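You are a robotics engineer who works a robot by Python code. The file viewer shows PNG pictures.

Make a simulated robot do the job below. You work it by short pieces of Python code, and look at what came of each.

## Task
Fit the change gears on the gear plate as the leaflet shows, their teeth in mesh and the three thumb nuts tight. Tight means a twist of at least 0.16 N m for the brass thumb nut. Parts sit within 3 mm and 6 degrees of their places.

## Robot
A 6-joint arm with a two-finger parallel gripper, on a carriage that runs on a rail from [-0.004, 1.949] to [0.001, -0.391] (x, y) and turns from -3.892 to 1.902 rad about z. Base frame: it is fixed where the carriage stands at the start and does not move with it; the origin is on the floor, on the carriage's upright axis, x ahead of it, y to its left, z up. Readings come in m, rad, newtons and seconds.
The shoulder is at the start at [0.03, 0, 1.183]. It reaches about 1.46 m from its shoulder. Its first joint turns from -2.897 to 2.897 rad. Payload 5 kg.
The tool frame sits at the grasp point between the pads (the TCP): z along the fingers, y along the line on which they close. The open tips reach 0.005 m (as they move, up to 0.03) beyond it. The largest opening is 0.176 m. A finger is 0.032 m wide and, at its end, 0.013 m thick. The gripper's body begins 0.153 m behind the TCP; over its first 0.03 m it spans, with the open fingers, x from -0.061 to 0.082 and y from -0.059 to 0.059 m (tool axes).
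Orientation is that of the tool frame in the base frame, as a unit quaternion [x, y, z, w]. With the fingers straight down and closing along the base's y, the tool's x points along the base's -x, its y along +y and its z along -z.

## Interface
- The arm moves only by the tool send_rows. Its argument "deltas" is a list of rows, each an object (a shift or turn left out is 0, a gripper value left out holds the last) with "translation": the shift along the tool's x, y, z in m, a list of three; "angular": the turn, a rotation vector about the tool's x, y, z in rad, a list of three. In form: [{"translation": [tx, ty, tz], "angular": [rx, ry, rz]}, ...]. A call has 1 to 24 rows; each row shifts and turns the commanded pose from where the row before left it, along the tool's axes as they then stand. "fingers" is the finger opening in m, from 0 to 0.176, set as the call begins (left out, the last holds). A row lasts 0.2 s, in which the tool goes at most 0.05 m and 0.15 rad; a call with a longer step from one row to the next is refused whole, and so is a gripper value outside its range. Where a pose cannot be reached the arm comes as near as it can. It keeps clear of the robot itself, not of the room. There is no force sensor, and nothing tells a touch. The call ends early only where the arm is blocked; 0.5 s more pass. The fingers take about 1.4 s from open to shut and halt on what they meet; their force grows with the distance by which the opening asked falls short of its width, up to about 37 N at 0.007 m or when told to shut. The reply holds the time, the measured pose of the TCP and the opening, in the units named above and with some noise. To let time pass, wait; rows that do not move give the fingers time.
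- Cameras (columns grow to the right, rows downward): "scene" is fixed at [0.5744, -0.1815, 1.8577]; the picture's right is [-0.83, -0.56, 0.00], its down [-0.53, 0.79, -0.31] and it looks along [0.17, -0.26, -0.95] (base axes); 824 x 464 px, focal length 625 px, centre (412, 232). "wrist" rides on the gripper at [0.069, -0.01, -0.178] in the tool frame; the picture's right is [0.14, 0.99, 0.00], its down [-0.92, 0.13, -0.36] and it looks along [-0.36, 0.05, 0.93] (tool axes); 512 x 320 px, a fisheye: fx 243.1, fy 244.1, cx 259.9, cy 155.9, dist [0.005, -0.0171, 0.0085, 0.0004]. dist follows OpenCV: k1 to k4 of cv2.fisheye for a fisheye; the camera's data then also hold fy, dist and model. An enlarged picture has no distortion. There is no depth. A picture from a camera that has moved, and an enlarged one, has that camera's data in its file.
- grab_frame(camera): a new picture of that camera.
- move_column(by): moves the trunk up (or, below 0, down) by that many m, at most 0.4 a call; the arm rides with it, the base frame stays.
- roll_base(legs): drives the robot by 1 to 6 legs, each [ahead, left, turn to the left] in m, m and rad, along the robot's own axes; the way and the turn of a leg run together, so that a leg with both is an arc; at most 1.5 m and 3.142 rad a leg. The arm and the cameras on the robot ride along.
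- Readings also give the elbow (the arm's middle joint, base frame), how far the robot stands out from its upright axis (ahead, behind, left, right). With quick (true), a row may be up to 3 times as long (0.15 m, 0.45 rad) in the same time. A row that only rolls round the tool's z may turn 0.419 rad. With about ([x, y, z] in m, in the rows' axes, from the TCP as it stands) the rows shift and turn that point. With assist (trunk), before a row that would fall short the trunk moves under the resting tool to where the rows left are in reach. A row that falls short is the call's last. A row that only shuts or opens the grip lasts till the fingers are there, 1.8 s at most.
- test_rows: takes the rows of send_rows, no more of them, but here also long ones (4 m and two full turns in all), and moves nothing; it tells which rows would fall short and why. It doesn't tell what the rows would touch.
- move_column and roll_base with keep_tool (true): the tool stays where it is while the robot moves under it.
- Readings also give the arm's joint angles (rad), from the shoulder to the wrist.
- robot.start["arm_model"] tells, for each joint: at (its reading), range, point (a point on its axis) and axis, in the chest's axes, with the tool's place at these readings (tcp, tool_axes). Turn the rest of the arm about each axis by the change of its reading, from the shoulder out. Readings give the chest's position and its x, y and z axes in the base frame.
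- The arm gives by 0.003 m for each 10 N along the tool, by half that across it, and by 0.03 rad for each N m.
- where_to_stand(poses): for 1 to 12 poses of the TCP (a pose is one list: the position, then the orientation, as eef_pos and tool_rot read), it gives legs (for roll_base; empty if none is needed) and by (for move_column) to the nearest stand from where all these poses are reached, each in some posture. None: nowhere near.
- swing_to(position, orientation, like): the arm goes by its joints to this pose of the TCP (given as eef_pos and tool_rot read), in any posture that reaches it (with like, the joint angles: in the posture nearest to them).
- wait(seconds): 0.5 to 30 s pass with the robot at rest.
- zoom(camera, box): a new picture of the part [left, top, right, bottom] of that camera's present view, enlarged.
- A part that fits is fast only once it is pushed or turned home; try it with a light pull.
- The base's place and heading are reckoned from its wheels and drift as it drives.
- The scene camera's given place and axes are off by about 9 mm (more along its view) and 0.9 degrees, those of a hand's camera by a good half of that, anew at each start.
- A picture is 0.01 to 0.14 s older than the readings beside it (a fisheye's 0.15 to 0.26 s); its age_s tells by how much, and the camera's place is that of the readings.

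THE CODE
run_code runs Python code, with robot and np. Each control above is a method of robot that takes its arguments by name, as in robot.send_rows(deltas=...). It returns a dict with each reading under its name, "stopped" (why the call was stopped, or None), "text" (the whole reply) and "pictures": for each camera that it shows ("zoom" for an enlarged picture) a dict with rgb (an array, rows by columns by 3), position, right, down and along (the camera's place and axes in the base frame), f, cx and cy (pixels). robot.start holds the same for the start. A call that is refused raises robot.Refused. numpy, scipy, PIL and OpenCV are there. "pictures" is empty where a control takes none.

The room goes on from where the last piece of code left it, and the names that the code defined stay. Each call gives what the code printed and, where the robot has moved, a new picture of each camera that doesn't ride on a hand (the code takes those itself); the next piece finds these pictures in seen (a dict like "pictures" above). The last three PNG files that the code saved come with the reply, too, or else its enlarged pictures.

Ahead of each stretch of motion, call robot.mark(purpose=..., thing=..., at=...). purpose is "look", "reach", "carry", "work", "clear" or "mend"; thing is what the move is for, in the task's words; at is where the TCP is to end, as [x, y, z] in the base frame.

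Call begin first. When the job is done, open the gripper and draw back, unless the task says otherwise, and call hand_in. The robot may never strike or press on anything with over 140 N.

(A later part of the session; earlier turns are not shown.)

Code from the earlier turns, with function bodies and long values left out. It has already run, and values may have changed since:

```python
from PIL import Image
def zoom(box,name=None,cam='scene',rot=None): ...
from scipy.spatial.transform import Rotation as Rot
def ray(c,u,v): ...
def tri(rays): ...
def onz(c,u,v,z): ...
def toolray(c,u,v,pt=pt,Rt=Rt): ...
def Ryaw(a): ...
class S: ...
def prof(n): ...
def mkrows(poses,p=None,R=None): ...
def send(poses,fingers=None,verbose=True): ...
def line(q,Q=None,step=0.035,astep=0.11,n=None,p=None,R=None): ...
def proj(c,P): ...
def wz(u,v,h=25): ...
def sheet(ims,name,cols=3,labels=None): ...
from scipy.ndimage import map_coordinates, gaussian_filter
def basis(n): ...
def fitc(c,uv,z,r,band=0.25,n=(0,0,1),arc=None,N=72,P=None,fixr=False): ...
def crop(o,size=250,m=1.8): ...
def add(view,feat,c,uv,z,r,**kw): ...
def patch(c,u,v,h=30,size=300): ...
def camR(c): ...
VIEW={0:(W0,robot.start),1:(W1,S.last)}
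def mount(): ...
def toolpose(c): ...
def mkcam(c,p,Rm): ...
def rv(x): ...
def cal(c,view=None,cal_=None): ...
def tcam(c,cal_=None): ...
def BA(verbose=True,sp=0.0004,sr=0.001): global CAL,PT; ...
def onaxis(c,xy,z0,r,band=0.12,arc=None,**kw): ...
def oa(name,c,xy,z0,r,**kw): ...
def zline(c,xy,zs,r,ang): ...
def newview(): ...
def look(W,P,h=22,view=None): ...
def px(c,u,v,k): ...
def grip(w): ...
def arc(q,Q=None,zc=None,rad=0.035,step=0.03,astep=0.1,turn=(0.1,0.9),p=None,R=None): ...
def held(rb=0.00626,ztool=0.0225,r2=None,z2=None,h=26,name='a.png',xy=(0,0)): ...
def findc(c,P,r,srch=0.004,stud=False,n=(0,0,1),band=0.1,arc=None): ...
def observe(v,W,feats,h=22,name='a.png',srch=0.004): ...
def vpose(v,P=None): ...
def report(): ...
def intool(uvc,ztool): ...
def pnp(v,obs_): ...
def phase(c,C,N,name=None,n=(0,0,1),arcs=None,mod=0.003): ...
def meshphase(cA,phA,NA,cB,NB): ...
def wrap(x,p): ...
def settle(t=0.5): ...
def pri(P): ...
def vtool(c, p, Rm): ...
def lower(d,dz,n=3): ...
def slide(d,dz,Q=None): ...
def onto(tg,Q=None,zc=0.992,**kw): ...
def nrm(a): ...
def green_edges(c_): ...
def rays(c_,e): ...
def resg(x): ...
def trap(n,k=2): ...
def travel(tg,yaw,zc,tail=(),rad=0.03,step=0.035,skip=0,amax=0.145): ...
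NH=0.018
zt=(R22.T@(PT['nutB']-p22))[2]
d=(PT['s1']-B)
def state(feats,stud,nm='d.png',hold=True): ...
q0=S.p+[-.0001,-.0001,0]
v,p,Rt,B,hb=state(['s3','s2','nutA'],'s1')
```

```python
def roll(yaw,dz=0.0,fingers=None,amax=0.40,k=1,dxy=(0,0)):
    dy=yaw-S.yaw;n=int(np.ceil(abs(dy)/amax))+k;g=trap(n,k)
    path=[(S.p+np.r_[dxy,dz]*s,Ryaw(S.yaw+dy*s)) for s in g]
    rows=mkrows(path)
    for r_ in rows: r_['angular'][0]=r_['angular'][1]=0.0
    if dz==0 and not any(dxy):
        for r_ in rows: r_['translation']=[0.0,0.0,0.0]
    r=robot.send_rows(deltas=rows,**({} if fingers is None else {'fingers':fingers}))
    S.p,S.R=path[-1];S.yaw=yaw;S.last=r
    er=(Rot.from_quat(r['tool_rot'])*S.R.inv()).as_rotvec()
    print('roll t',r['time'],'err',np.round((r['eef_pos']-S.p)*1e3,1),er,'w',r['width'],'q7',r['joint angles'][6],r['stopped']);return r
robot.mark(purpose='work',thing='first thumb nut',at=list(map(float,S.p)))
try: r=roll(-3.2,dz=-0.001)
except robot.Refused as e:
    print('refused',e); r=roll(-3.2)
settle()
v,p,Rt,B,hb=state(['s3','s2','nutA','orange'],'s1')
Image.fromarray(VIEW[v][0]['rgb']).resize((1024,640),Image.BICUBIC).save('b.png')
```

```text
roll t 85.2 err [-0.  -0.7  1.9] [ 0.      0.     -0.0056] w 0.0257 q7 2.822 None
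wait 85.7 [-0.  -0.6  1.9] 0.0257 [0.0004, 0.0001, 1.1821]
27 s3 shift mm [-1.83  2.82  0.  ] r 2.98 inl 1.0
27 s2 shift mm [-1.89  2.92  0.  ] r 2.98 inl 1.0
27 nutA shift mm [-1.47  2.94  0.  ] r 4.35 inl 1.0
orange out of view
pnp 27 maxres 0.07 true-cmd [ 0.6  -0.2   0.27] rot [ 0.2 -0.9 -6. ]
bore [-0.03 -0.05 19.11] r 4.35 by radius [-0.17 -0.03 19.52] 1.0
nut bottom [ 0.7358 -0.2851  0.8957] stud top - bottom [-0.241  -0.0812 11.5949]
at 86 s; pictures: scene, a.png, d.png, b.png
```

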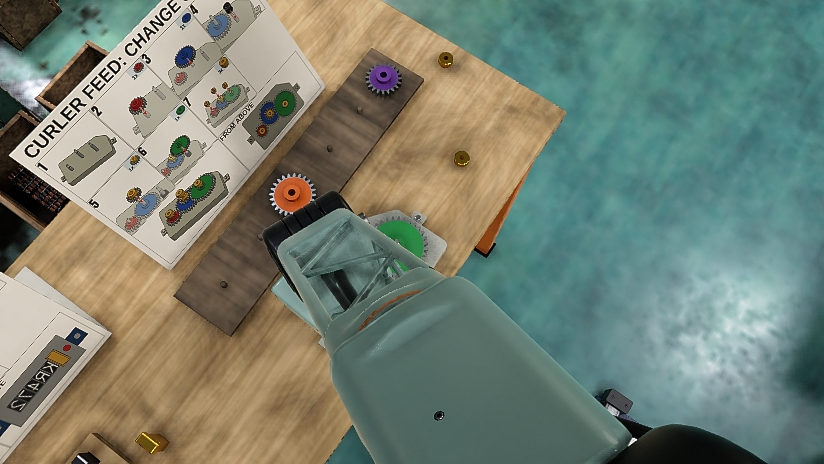

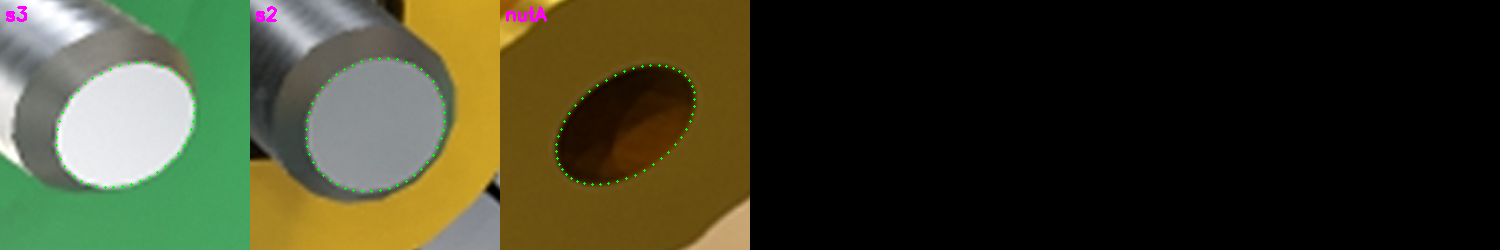

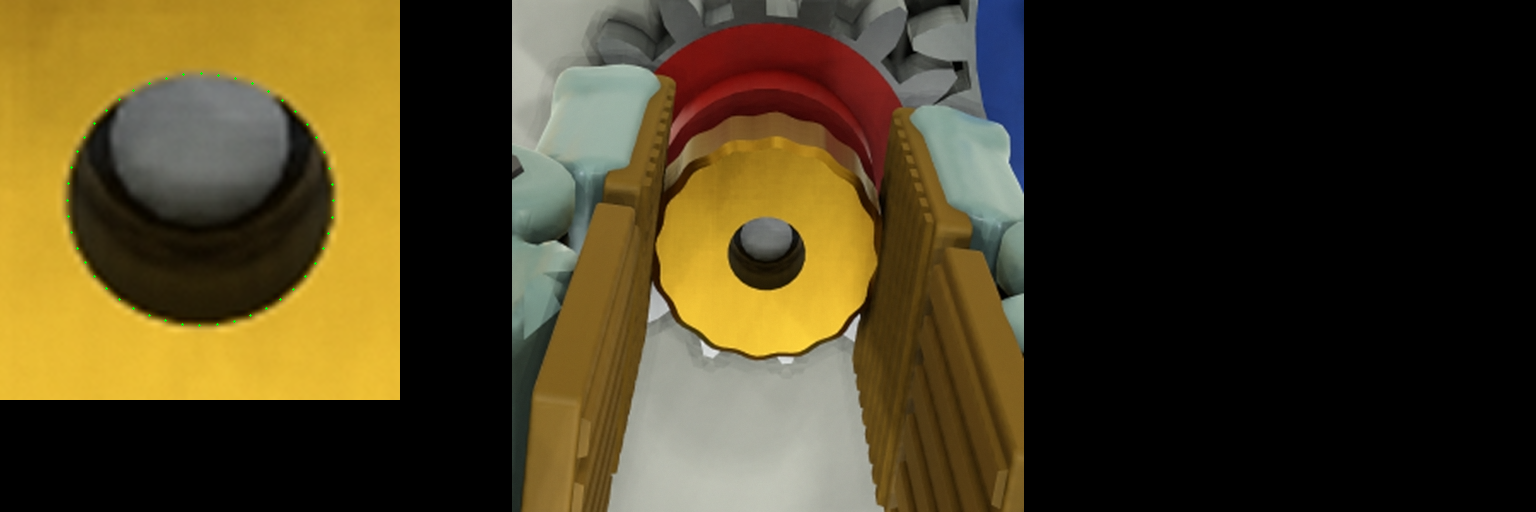

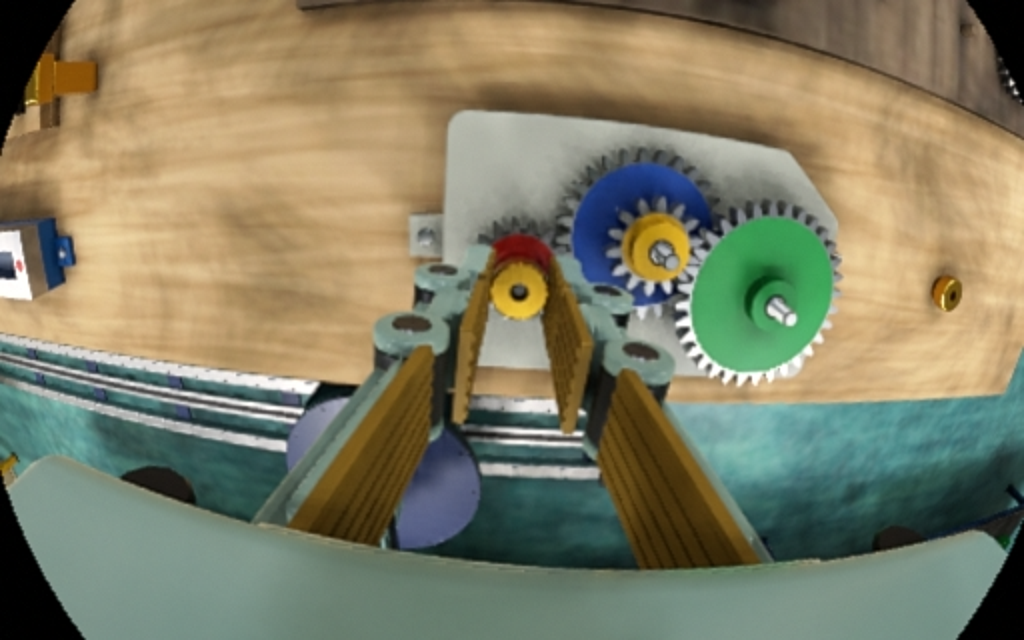

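```python
PITCH=0.00125
def knurl(c,C,R=0.0127):
    """phase of the nut's 16 lobes (deg, mod 22.5) from the outline of its top face"""
    img=gaussian_filter(c['rgb'].astype(float),(0.8,0.8,0));th=np.radians(np.arange(0,360,1.5));best=[]
    for ph in np.arange(0,22.5,0.25):
        rr_=R-0.0003+0.0003*np.cos(16*(th-np.radians(ph)));s=0
        def sm(dr):
            q=proj(c,C+np.stack([np.cos(th),np.sin(th),th*0],1)*(rr_+dr)[:,None]);return np.stack([map_coordinates(img[...,k],[q[:,1],q[:,0]],order=1) for k in range(3)],1)
        best.append(max(np.sqrt(np.linalg.norm(sm(o+.00015)-sm(o-.00015),axis=1)).mean() for o in(-.0002,0,.0002)))
    return np.argmax(best)*0.25
def nutstate(feats,stud,nm='d.png'):
    v,W=newview();new=observe(v,W,feats);p,Rt=pnp(v,new)
    c=wz(260,146,26);cw=cal(c,v)
    o=onaxis(cw,PT[stud],PT[stud][2]+NH-S.depth,.00436,band=.3)
    S.depth=PT[stud][2]+NH-o['z'];top=np.r_[PT[stud][:2],o['z']]
    print('depth mm',round(S.depth*1e3,2),'miss',round(o['miss']*1e3,2),'r',round(o['rr']*1e3,2),'top in tool',np.round(Rt.T@(top-p)*1e3,2),'knurl in tool',knurl(tcam(c),Rt.T@(onz(cw,*o['uv'],o['z'])-p)),'tool z',round(p[2],4))
    sheet([crop(o,400,1.5),c],nm,cols=2);return v,p,Rt
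S.depth=0.0116
v,p,Rt=nutstate(['s3','s2','nutA'],'s1','c.png')
YA,YB=2.53,-3.30
grip(0.037)
roll(YA,dz=0.0003,dxy=(-.0002,0))
grip(0.0225)
roll(YB,dz=-PITCH*(YA-YB)/(2*np.pi));settle()
v,p,Rt=nutstate(['s3','s2','nutA'],'s1')
```

```text
28 s3 shift mm [-1.82  2.82  0.  ] r 2.98 inl 1.0
28 s2 shift mm [-1.88  2.92  0.  ] r 2.98 inl 1.0
28 nutA shift mm [-1.45  2.95  0.  ] r 4.34 inl 1.0
pnp 28 maxres 0.08 true-cmd [ 0.6  -0.2   0.27] rot [ 0.1 -0.8 -6.1]
depth mm 12.23 miss 0.06 r 4.37 top in tool [-0.25  0.04 19.75] knurl in tool 20.0 tool z 0.9328
grip 86.4 0.037 [ 0.5 -0.3  0. ] None
roll t 90.7 err [ 0.5 -0.  -0.6] [-0.     -0.      0.0105] w 0.037 q7 -2.923 None
grip 91.5 0.0254 [ 0.4 -0.1 -0.3] None
roll t 95.8 err [-1.  -1.1 -0.8] [0.0002 0.002  0.0023] w 0.0254 q7 2.913 None
wait 96.3 [-1.1 -1.1 -0.8] 0.0254 [0.0005, 0.0001, 1.1821]
29 s3 shift mm [-2.33  1.1   0.  ] r 2.98 inl 1.0
29 s2 shift mm [-2.18  1.71  0.  ] r 2.98 inl 1.0
29 nutA shift mm [-1.95 -0.72  0.  ] r 4.38 inl 1.0
pnp 29 maxres 0.1 true-cmd [ 0.38 -0.21 -1.31] rot [1.5 0.2 3.2]
depth mm 13.4 miss 0.04 r 4.36 top in tool [ 0.19  0.01 18.48] knurl in tool 10.75 tool z 0.9304
at 96 s; pictures: scene, c.png, a.png, d.png
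```

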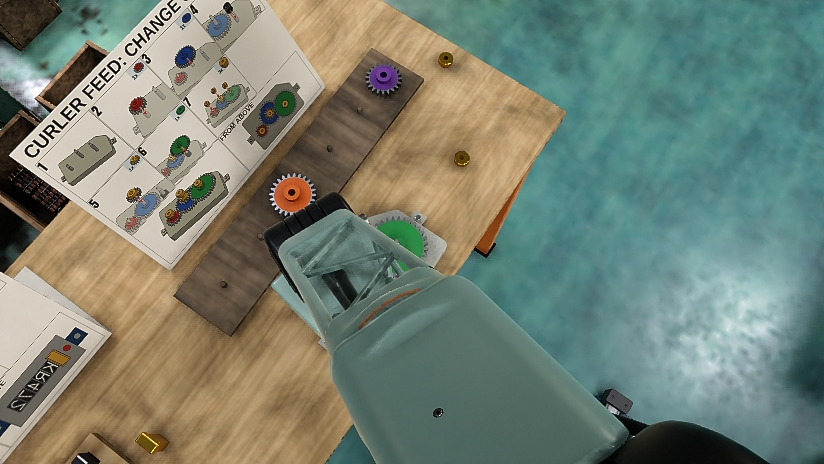

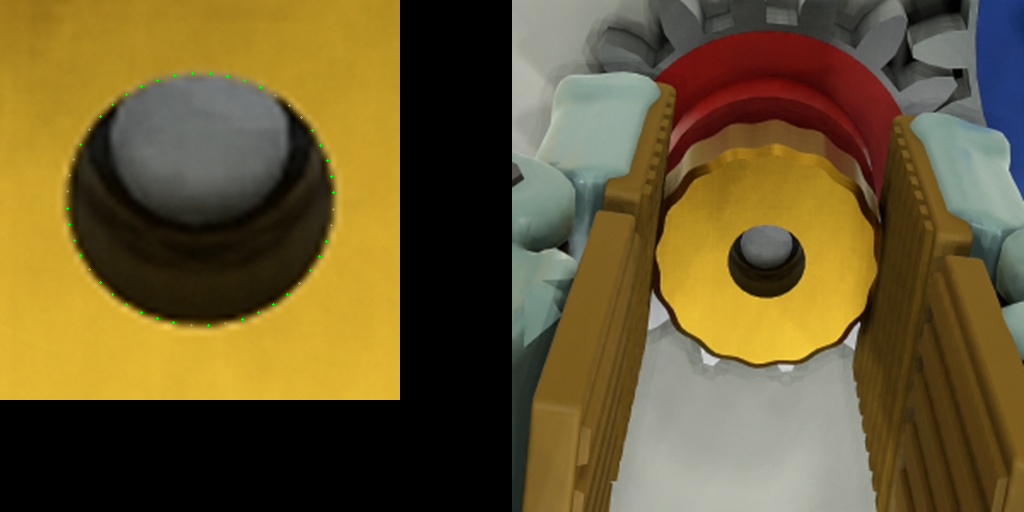

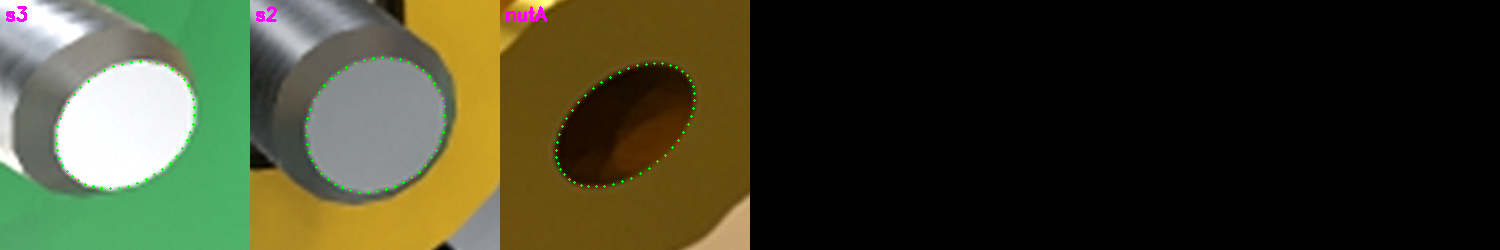

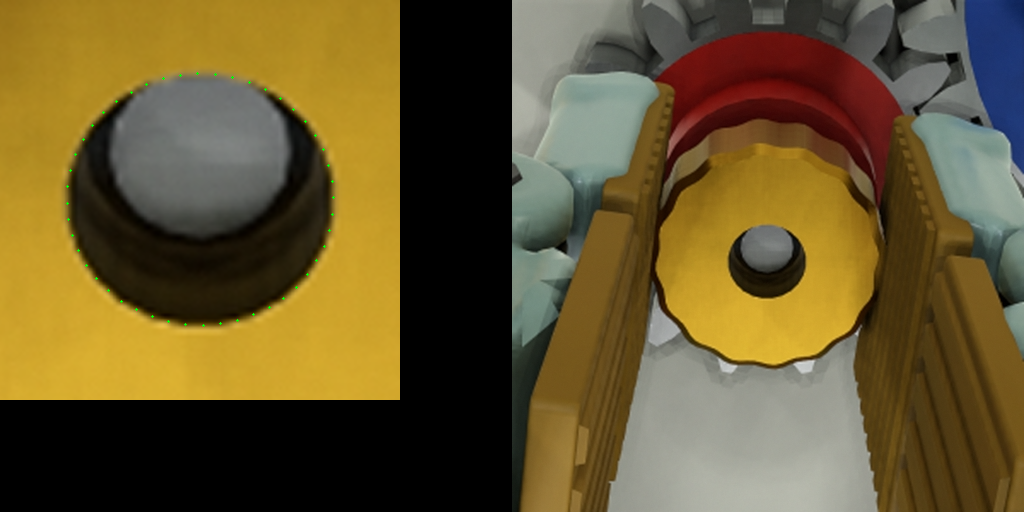

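```python
def quickknurl():
    c=wz(260,146,26);t=tcam(c);o=fitc(t,None,None,.00436,P=[0,0,.0187],band=.3);k=knurl(t,o['C']);print('knurl',k,np.round(o['C']*1e3,2));return c
grip(0.037)
roll(YA)
grip(0.0225);c0=quickknurl()
roll(YB,dz=-PITCH*(YA-YB)/(2*np.pi));settle()
v,p,Rt=nutstate(['s3','s2','nutA'],'s1')
sheet([c0],'c.png',cols=1)
```

```text
grip 96.8 0.0372 [-1.1 -1.2 -0.8] None
roll t 101.2 err [-0.9 -1.3 -0.8] [ 0.0013 -0.0025  0.0022] w 0.0372 q7 -2.922 None
grip 101.9 0.0255 [-0.8 -1.2 -0.9] None
knurl 7.25 [-0.21 -0.03 18.7 ]
roll t 106.2 err [-0.1 -0.1 -0.1] [-0.0038  0.0023  0.0023] w 0.0254 q7 2.922 None
wait 106.7 [-0.2 -0.1 -0.1] 0.0254 [0.0004, 0.0002, 1.1821]
30 s3 shift mm [-2.88  3.26  0.  ] r 2.98 inl 1.0
30 s2 shift mm [-2.8   3.29  0.  ] r 2.98 inl 1.0
30 nutA shift mm [-3.02  3.12  0.  ] r 4.35 inl 1.0
pnp 30 maxres 0.06 true-cmd [ 0.69 -0.12 -1.33] rot [-2.  -0.9 -0.3]
depth mm 14.46 miss 0.09 r 4.37 top in tool [-0.13  0.09 18.36] knurl in tool 3.5 tool z 0.9292
at 107 s; pictures: scene, a.png, d.png, c.png
```

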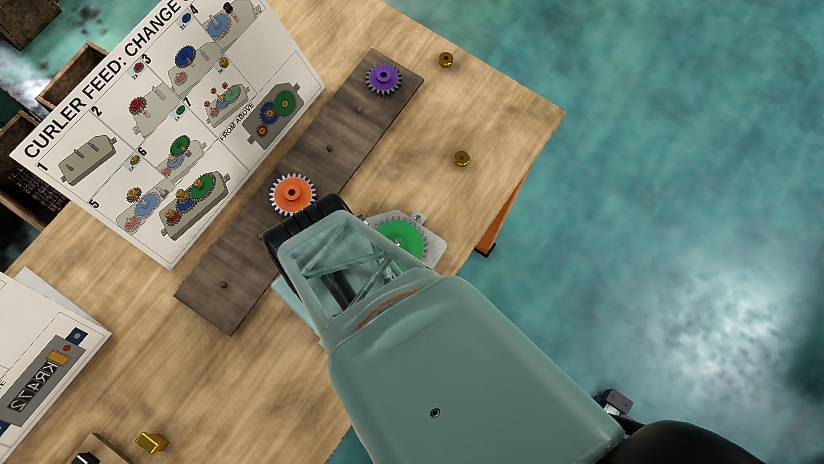

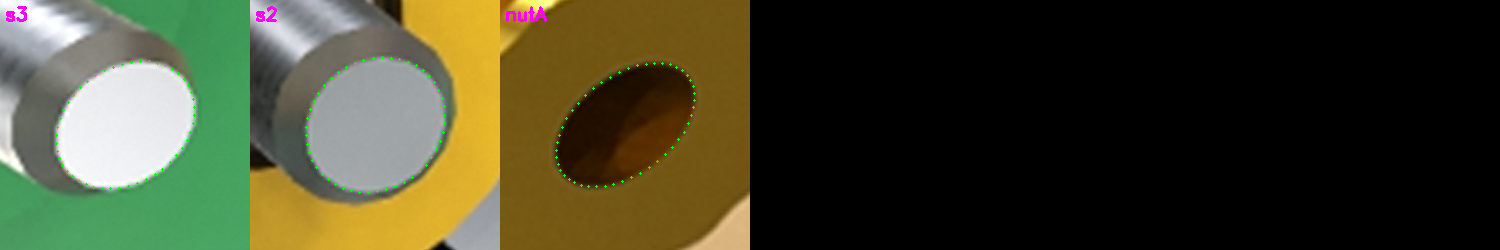

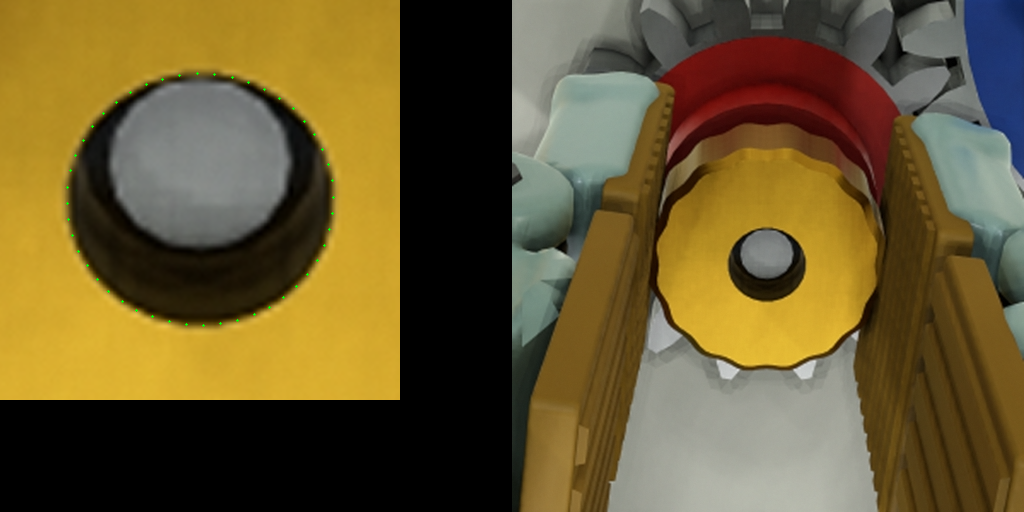

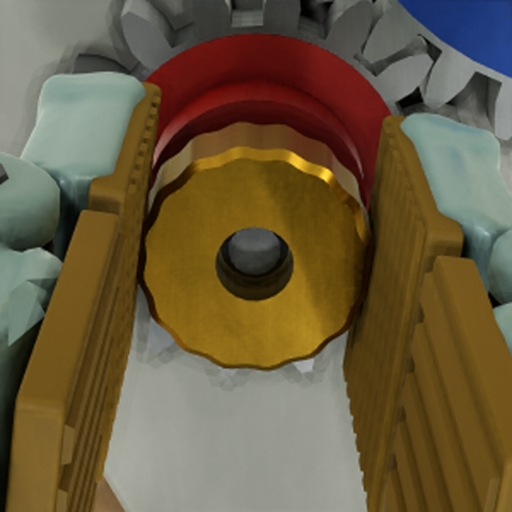

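```python
grip(0.037)
roll(YA)
grip(0.0225);c0=quickknurl()
roll(YA-3.4,dz=-0.0005,amax=0.33);settle()
v,p,Rt=nutstate(['s3','s2','nutA','purple'],'s1')
sheet([c0],'c.png',cols=1)
Image.fromarray(VIEW[v][0]['rgb']).resize((1024,640),Image.BICUBIC).save('c.png')
```

```text
grip 107.5 0.0372 [-0.2 -0.1 -0.2] None
roll t 112.2 err [ 0.3 -0.1 -0.2] [0.0031 0.0032 0.0042] w 0.0372 q7 -2.922 None
grip 113.0 0.026 [ 0.1 -0.3 -0.1] None
knurl 0.5 [-0.56  0.01 18.7 ]
roll t 115.8 err [-0.6  1.1 -0.6] [0.0008 0.0018 0.0009] w 0.0256 q7 0.487 None
wait 116.3 [-0.6  1.1 -0.6] 0.0256 [0.0005, 0.0001, 1.1821]
31 s3 shift mm [0.49 1.85 0.  ] r 2.98 inl 1.0
31 s2 shift mm [-1.11 -1.    0.  ] r 2.98 inl 1.0
31 nutA shift mm [-4.19  3.42  0.  ] r 4.45 inl 1.0
purple out of view
pnp 31 maxres 1.87 true-cmd [-6.77  7.57 10.98] rot [ 13.8 -50.8  13.4]
depth mm 13.14 miss 0.24 r 4.36 top in tool [-10.04  -0.94  29.06] knurl in tool 15.25 tool z 0.941
at 116 s; pictures: scene, a.png, d.png, c.png
```

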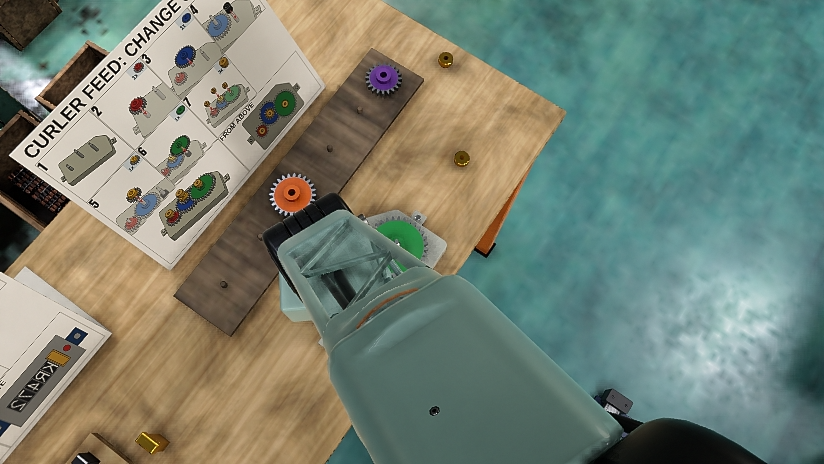

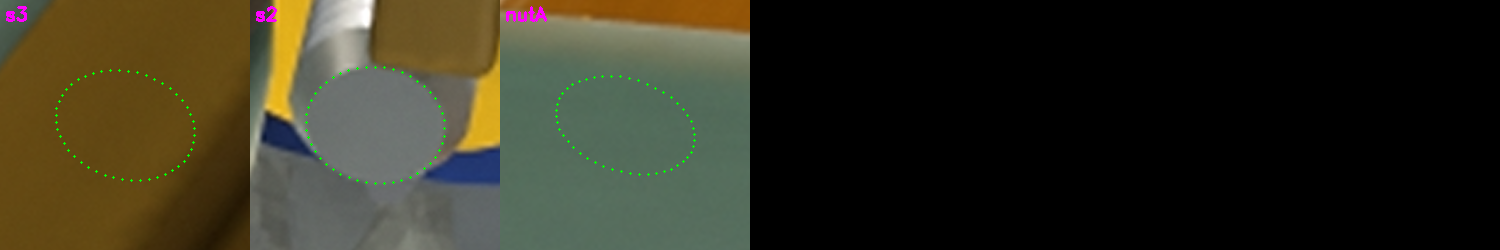

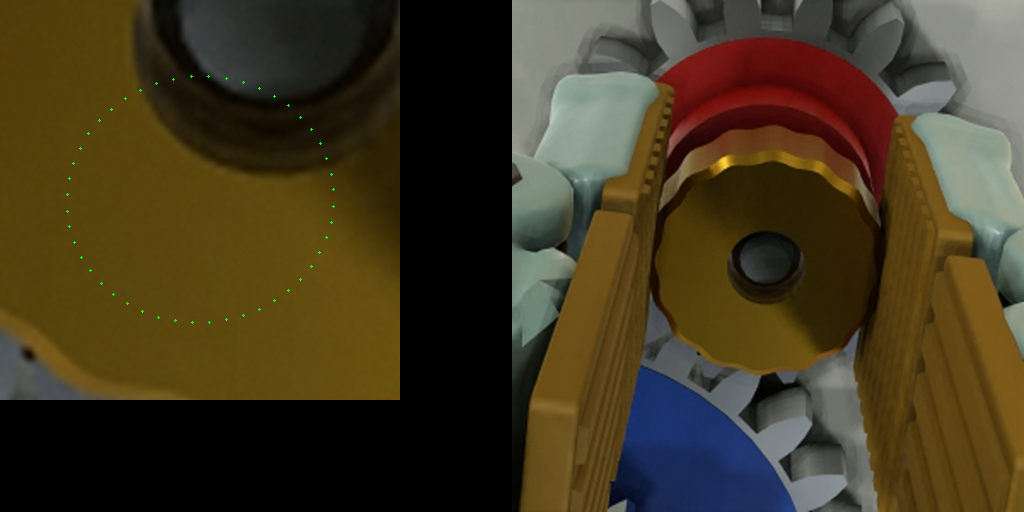

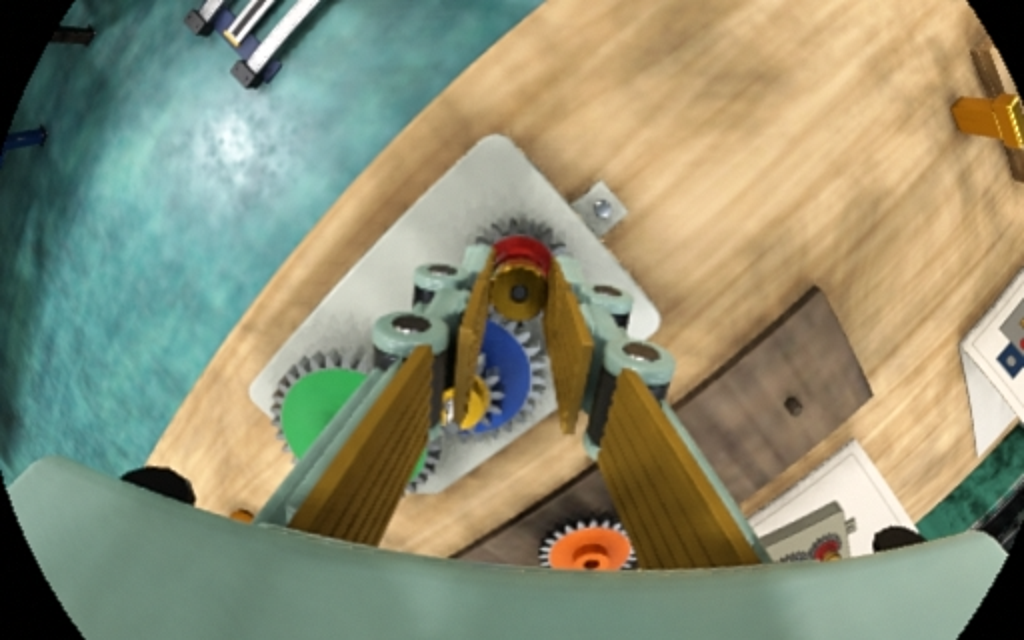

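```python
def direct(nm='d.png',guess=0.015):
    c=wz(260,146,22);t=tcam(c);o=findc(t,np.array([0,0,.0185]),.00436,srch=0.0015,band=.1)
    P=o['C']+[0,0,NH-guess];s=findc(t,P,.00298,srch=0.001,stud=True,band=.08)
    oo,dd=ray(t,*s['uv']);tt=(o['C'][:2]-oo[:2])@dd[:2]/(dd[:2]@dd[:2]);X=oo+tt*dd
    k=knurl(t,o['C']);print('direct depth',round((NH-(X[2]-o['C'][2]))*1e3,2),'bore',np.round(o['C']*1e3,2),'knurl',k)
    sheet([crop(o,400,1.5),crop(s,400,2.2),c],nm,cols=3);return k
direct()
v,W=newview();new=observe(v,W,['s2','s1','orange'],srch=0.003);p,Rt=pnp(v,new)
```

```text
direct depth 14.97 bore [-0.57 -0.01 18.5 ] knurl 19.75
32 s2 shift mm [-1.11 -0.99  0.  ] r 2.98 inl 1.0
32 s1 shift mm [-1.22 -0.75  0.  ] r 2.98 inl 1.0
32 orange shift mm [-1.2  -0.75  0.  ] r 6.22 inl 1.0
pnp 32 maxres 0.08 true-cmd [ 0.4   0.11 -1.75] rot [0.5 2.1 2.2]
at 116 s; pictures: d.png, a.png
```

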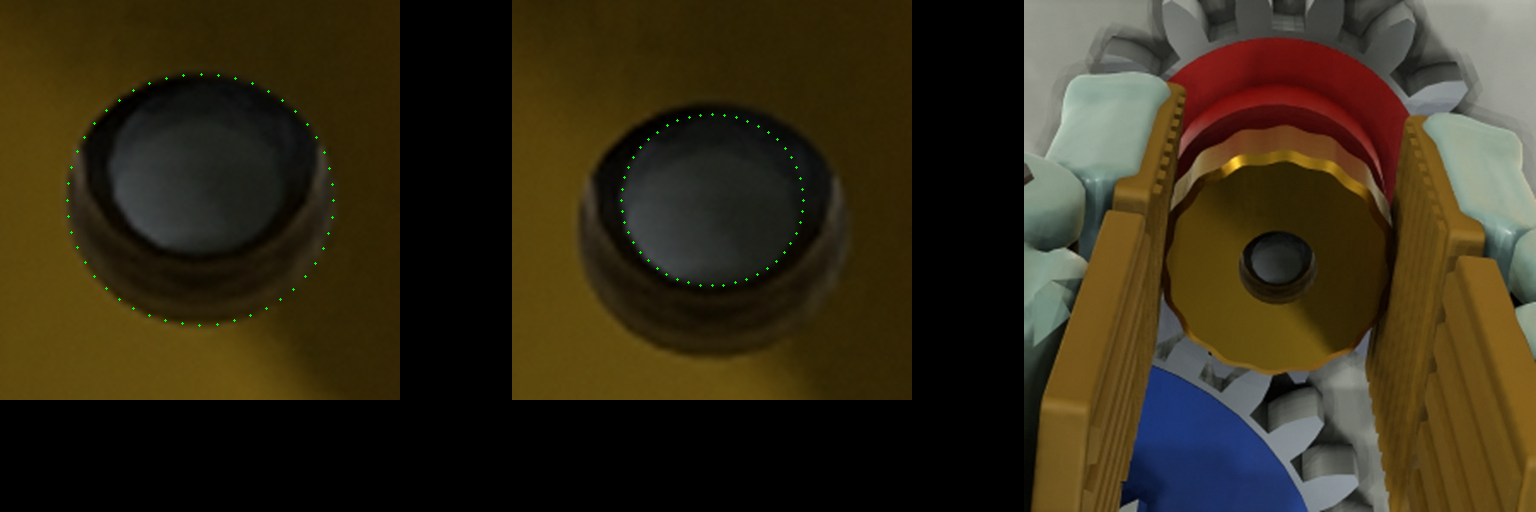

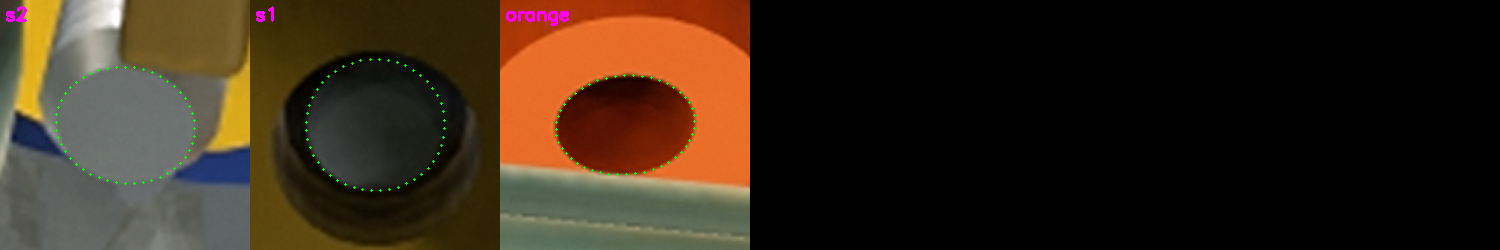

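```python
roll(YB,dz=-0.0004,amax=0.3);settle()
direct()
v,W=newview();new=observe(v,W,['s3','s2','s1','nutA'],srch=0.004);p,Rt=pnp(v,new)
```

```text
roll t 119.1 err [-0.3 -0.4 -1.1] [0.0023 0.0038 0.0042] w 0.0256 q7 2.908 None
wait 119.6 [-0.3 -0.4 -1.1] 0.0256 [0.0007, -0.0, 1.1821]
direct depth 15.42 bore [-0.61 -0.04 18.5 ] knurl 19.25
33 s3 shift mm [-3.17  2.12  0.  ] r 2.98 inl 1.0
33 s2 shift mm [-2.9   2.44  0.  ] r 2.98 inl 1.0
33 s1 shift mm [-2.76  2.84  0.  ] r 2.98 inl 1.0
33 nutA shift mm [-3.21  1.31  0.  ] r 4.37 inl 1.0
pnp 33 maxres 0.25 true-cmd [ 1.07 -0.39 -1.74] rot [2.9 2.7 5.1]
at 120 s; pictures: scene, d.png, a.png
```

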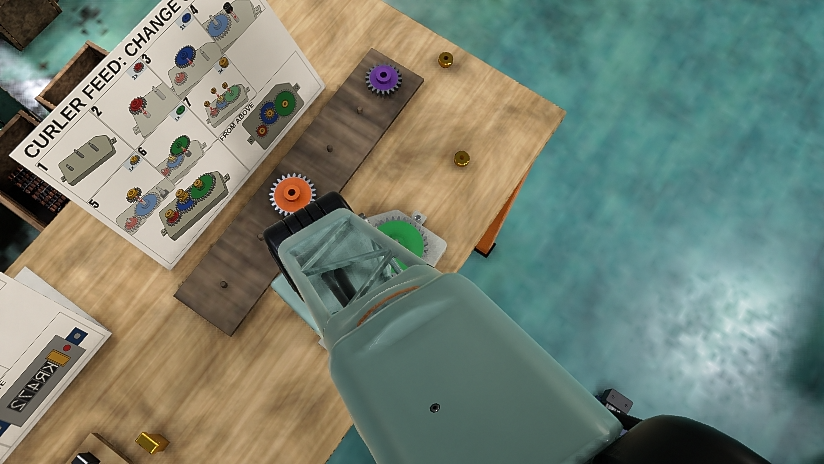

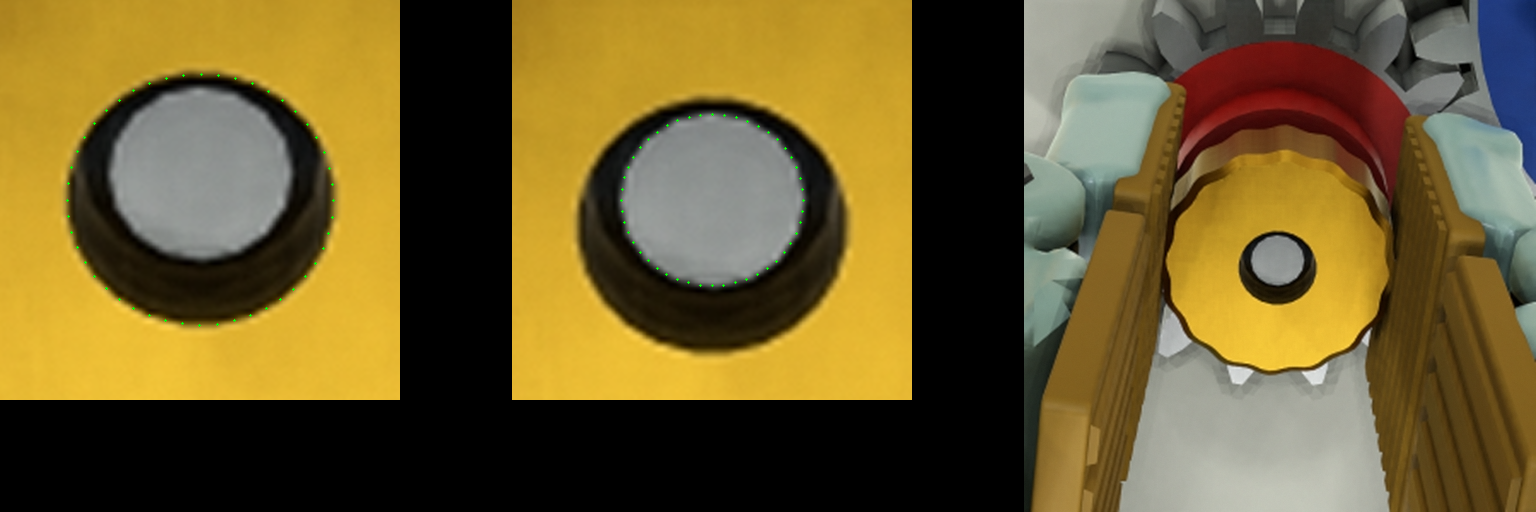

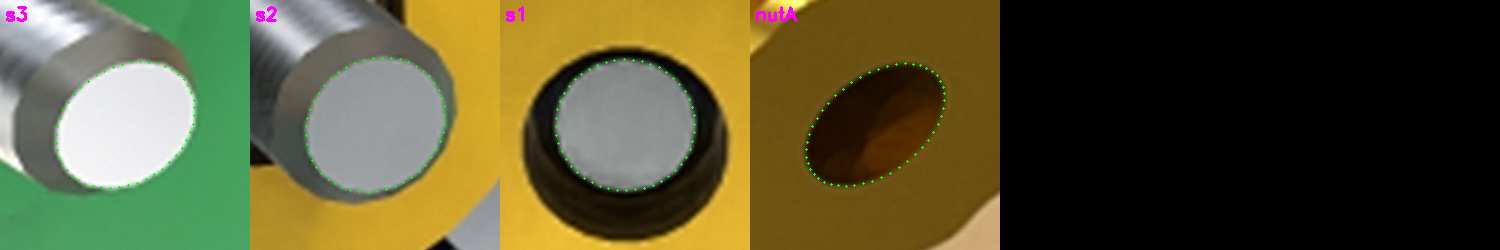

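```python
grip(0.037)
roll(YA,dxy=(-.0001,0))
grip(0.0225);c0=quickknurl()
roll(YA-2.7,dz=-0.0005,amax=0.3);settle()
direct(guess=0.016)
v,W=newview();new=observe(v,W,['s3','s1','nutA','purple'],srch=0.004);p,Rt=pnp(v,new)
```

```text
grip 121.2 0.0376 [-0.1 -0.2  0.2] None
roll t 125.4 err [ 0.5 -0.1 -0. ] [-0.0051  0.0037  0.0067] w 0.0376 q7 -2.913 None
grip 126.3 0.0262 [ 0.3 -0.2  0.9] None
knurl 15.5 [ 0.21 -0.03 18.7 ]
roll t 128.9 err [ 0.4 -0.3  1.5] [0.     0.     0.0079] w 0.0266 q7 -0.222 None
wait 129.4 [ 0.4 -0.4  1.5] 0.0266 [0.0005, 0.0001, 1.1821]
direct depth 15.87 bore [ 0.36 -0.08 18.5 ] knurl 17.0
34 s3 shift mm [ 1.29 -0.55  0.  ] r 2.98 inl 1.0
34 s1 shift mm [ 1.18 -0.17  0.  ] r 2.98 inl 1.0
34 nutA shift mm [ 1.44 -0.86  0.  ] r 4.34 inl 1.0
34 purple shift mm [-3.98  0.98  0.  ] r 6.24 inl 1.0
pnp 34 maxres 11.51 true-cmd [ 0.63 -0.18 -0.21] rot [0.4 0.8 7.5]
at 129 s; pictures: scene, d.png, a.png
```

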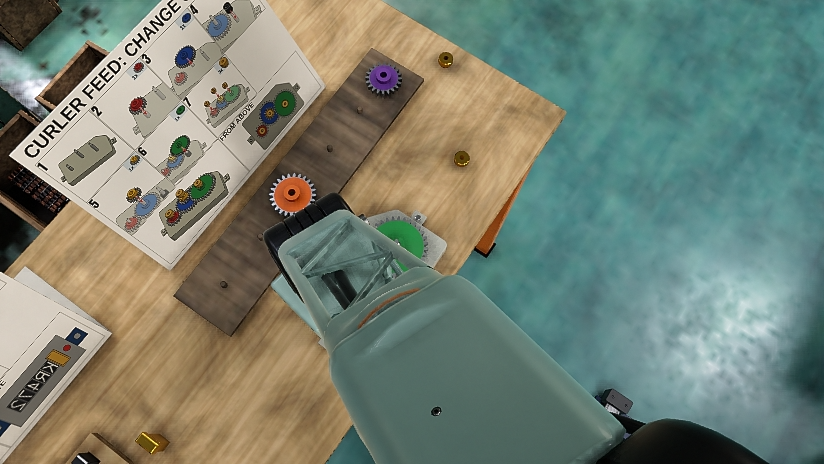

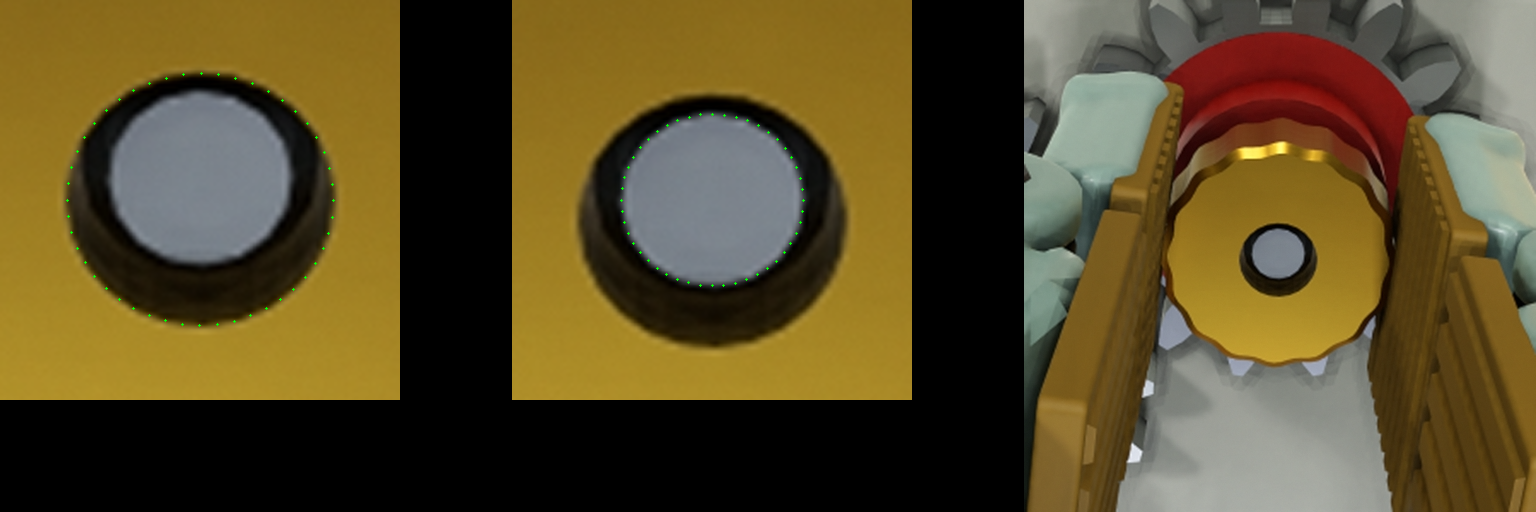

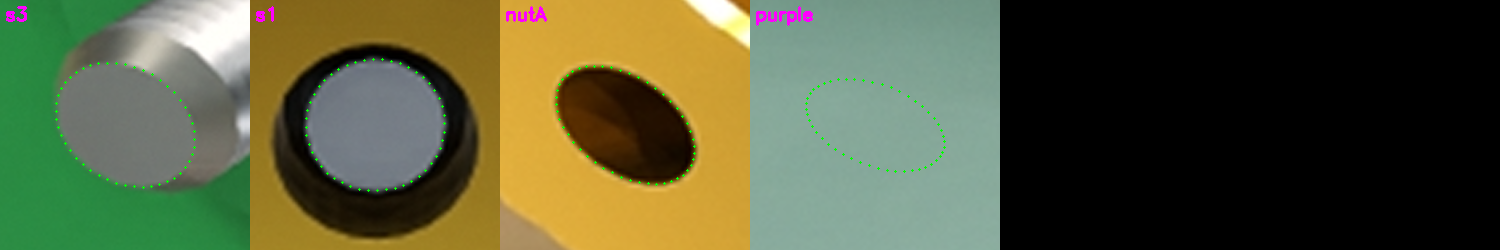

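```python
grip(0.016);c0=quickknurl()
roll(S.yaw-0.18,amax=0.07);settle()
direct(guess=0.016)
v,W=newview();new=observe(v,W,['s3','s1','nutA'],srch=0.004);p,Rt=pnp(v,new)
```

```text
grip 129.9 0.0266 [ 0.4 -0.4  1.5] None
knurl 17.25 [ 0.25 -0.07 18.7 ]
roll t 131.1 err [ 0.4 -0.4  1.4] [0.     0.     0.0105] w 0.0266 q7 -0.047 None
wait 131.6 [ 0.4 -0.4  1.4] 0.0266 [0.0005, 0.0001, 1.1821]
direct depth 15.85 bore [ 0.32 -0.07 18.5 ] knurl 17.25
35 s3 shift mm [-0.5  -2.36  0.  ] r 2.98 inl 1.0
35 s1 shift mm [-0.51 -2.16  0.  ] r 2.98 inl 1.0
35 nutA shift mm [-0.82 -2.28  0.  ] r 4.31 inl 1.0
pnp 35 maxres 0.15 true-cmd [ 0.68 -0.23 -0.33] rot [ 1.  -0.6  9.3]
at 132 s; pictures: scene, d.png, a.png
```

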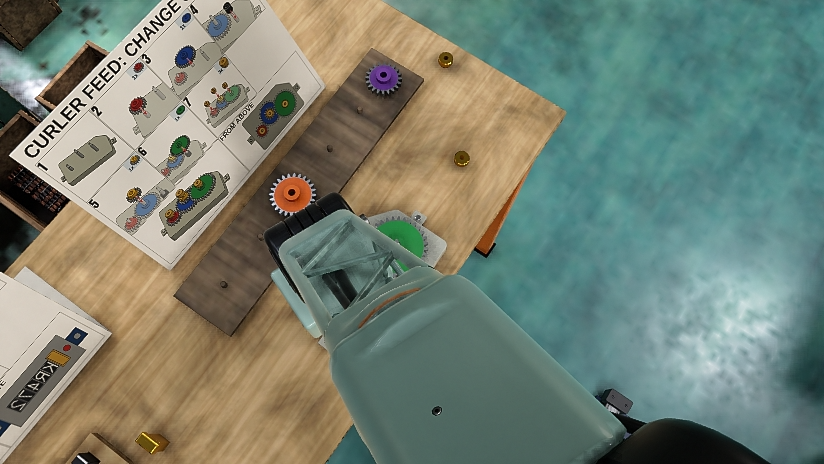

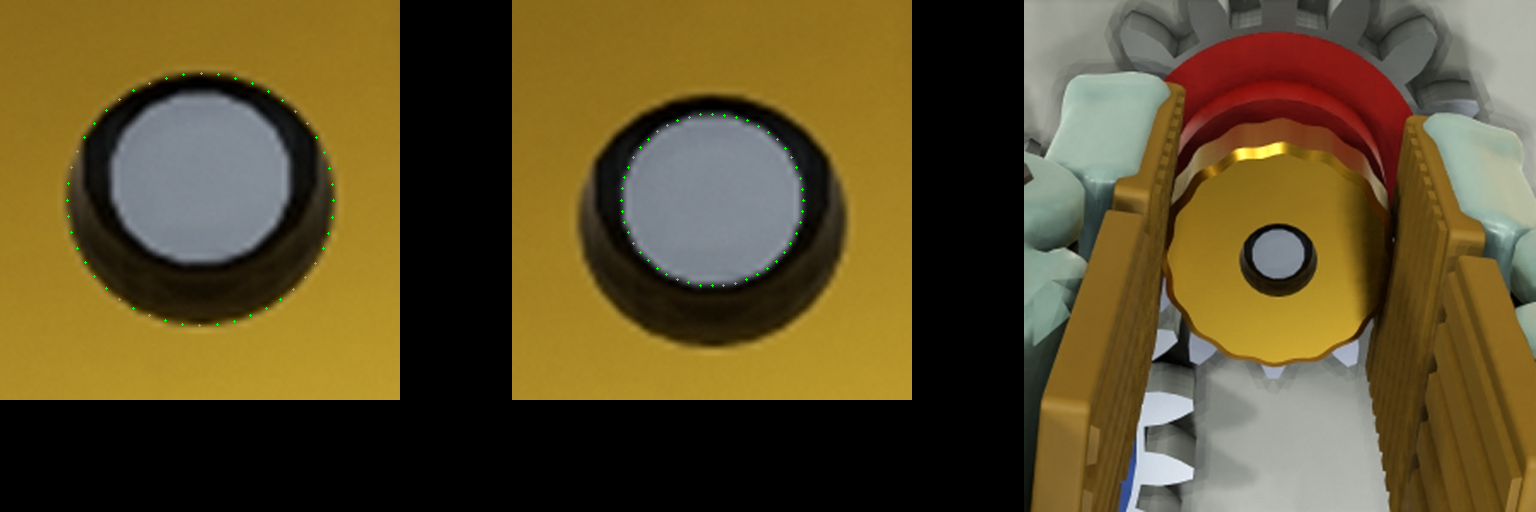

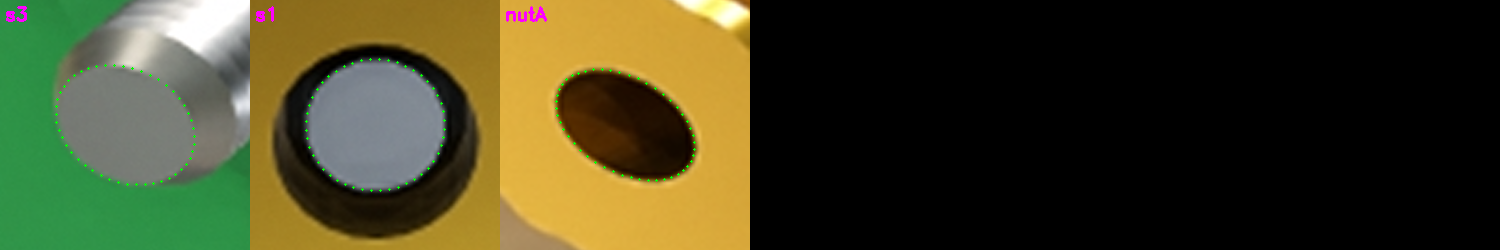

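```python
roll(S.yaw-0.35,amax=0.1);settle()
direct(guess=0.016)
v,W=newview();new=observe(v,W,['s3','s2','s1','orange'],srch=0.004)
Image.fromarray(W['rgb']).resize((1024,640),Image.BICUBIC).save('c.png')
p,Rt=pnp(v,new)
```

```text
roll t 132.9 err [ 0.4 -0.4  1.3] [-0.0007 -0.0019  0.0103] w 0.0257 q7 0.307 None
wait 133.4 [ 0.4 -0.4  1.2] 0.0257 [0.0005, 0.0001, 1.1821]
direct depth 15.9 bore [ 0.29 -0.07 18.5 ] knurl 20.5
36 s3 shift mm [-1.13 -1.04  0.  ] r 2.98 inl 1.0
36 s2 shift mm [0.95 0.38 0.  ] r 2.98 inl 1.0
36 s1 shift mm [-0.99 -1.18  0.  ] r 2.98 inl 1.0
36 orange shift mm [-1.89 -0.97  0.  ] r 5.9 inl 1.0
pnp 36 maxres 20.44 true-cmd [ 0.61 -0.28 -0.68] rot [-0.9 -2.7  8.2]
at 133 s; pictures: scene, d.png, a.png, c.png
```

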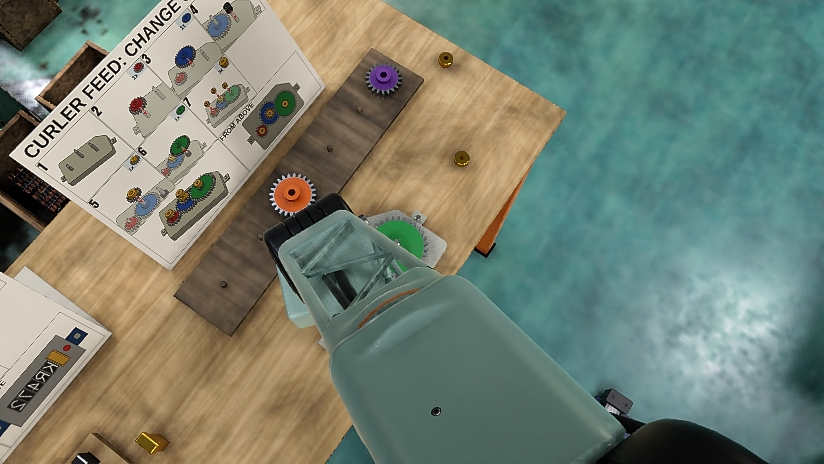

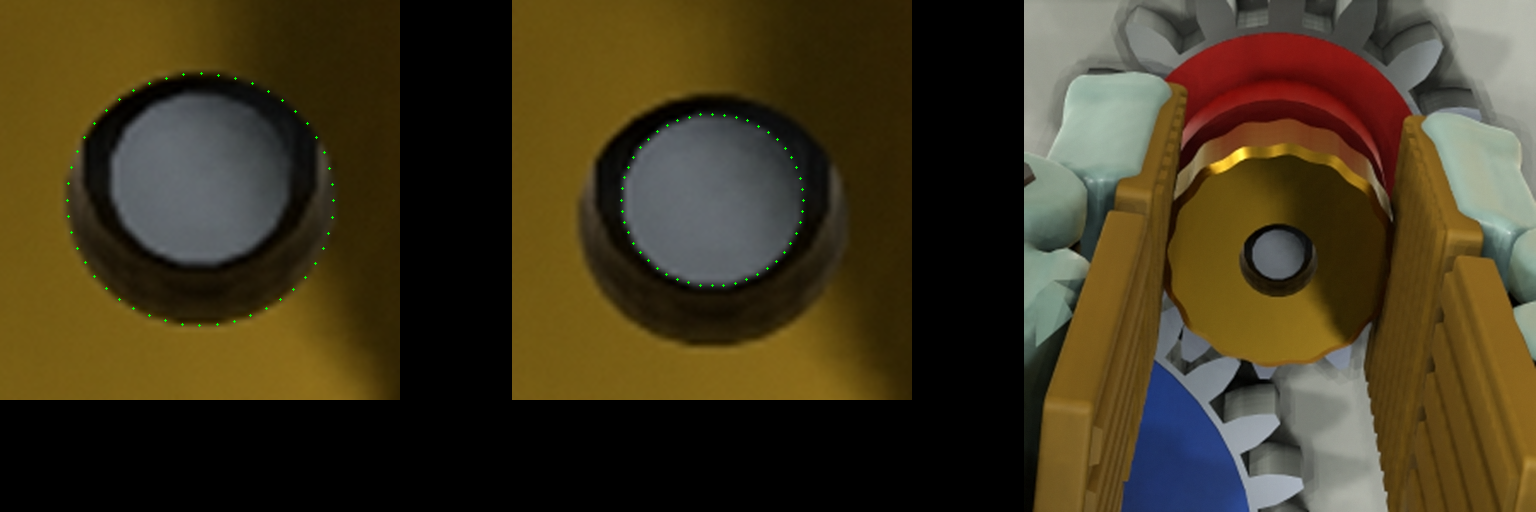

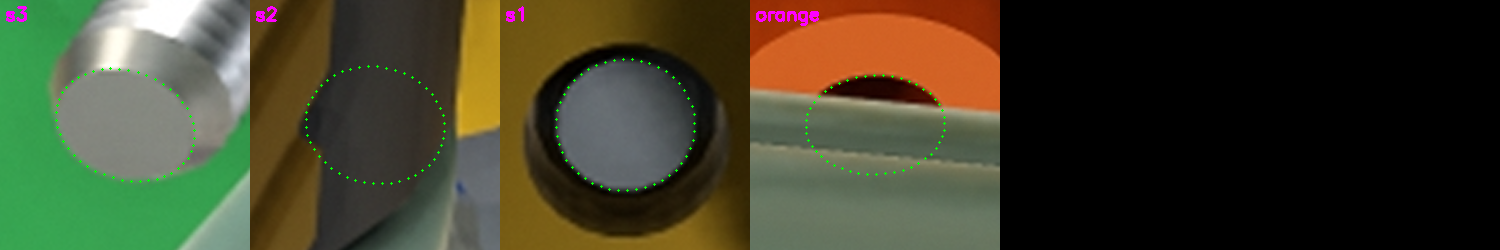

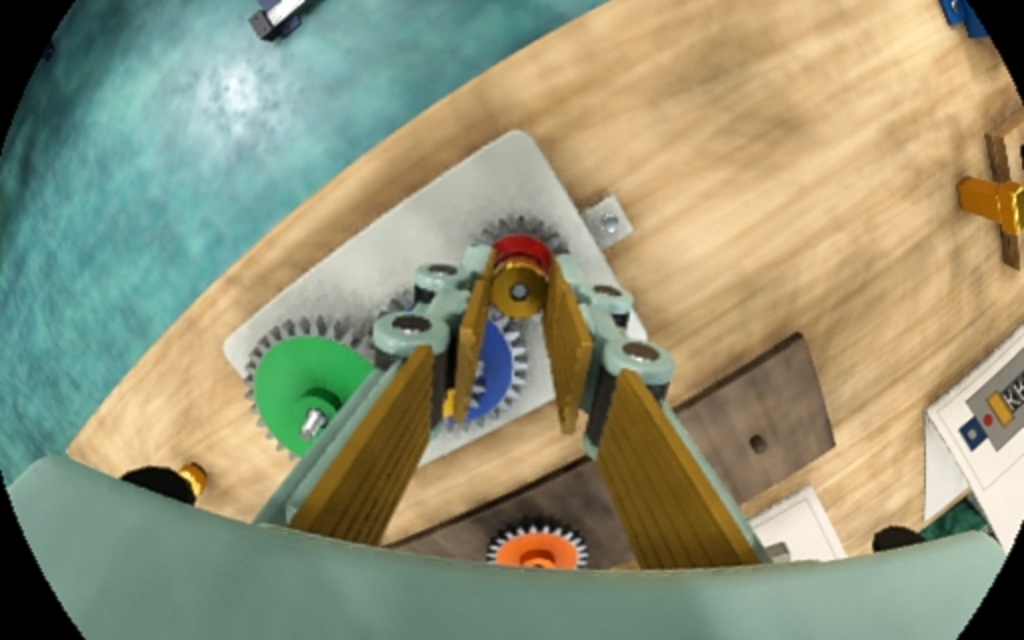

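```python
roll(S.yaw-0.2,amax=0.07);settle()
direct(guess=0.016)
v,W=newview();new=observe(v,W,['s2','s1','orange'],srch=0.004)
p,Rt=pnp(v,new);print(S.last['joint angles'],S.yaw)
```

```text
roll t 134.5 err [ 0.4 -0.4  1.2] [0.     0.     0.0112] w 0.0263 q7 0.508 None
wait 135.0 [ 0.4 -0.4  1.2] 0.0263 [0.0005, 0.0001, 1.1821]
direct depth 15.89 bore [ 0.28 -0.06 18.5 ] knurl 9.0
37 s2 shift mm [-1.13 -1.74  0.  ] r 2.98 inl 1.0
37 s1 shift mm [-1.16 -1.57  0.  ] r 2.98 inl 1.0
37 orange shift mm [-1.27 -1.66  0.  ] r 6.22 inl 1.0
pnp 37 maxres 0.05 true-cmd [ 0.69 -0.22 -0.63] rot [-0.1 -1.5 10.4]
[0.384, 0.735, 0.0, 1.838, -0.002, 0.567, 0.508] -0.9000000000000004
at 135 s; pictures: scene, d.png, a.png
```

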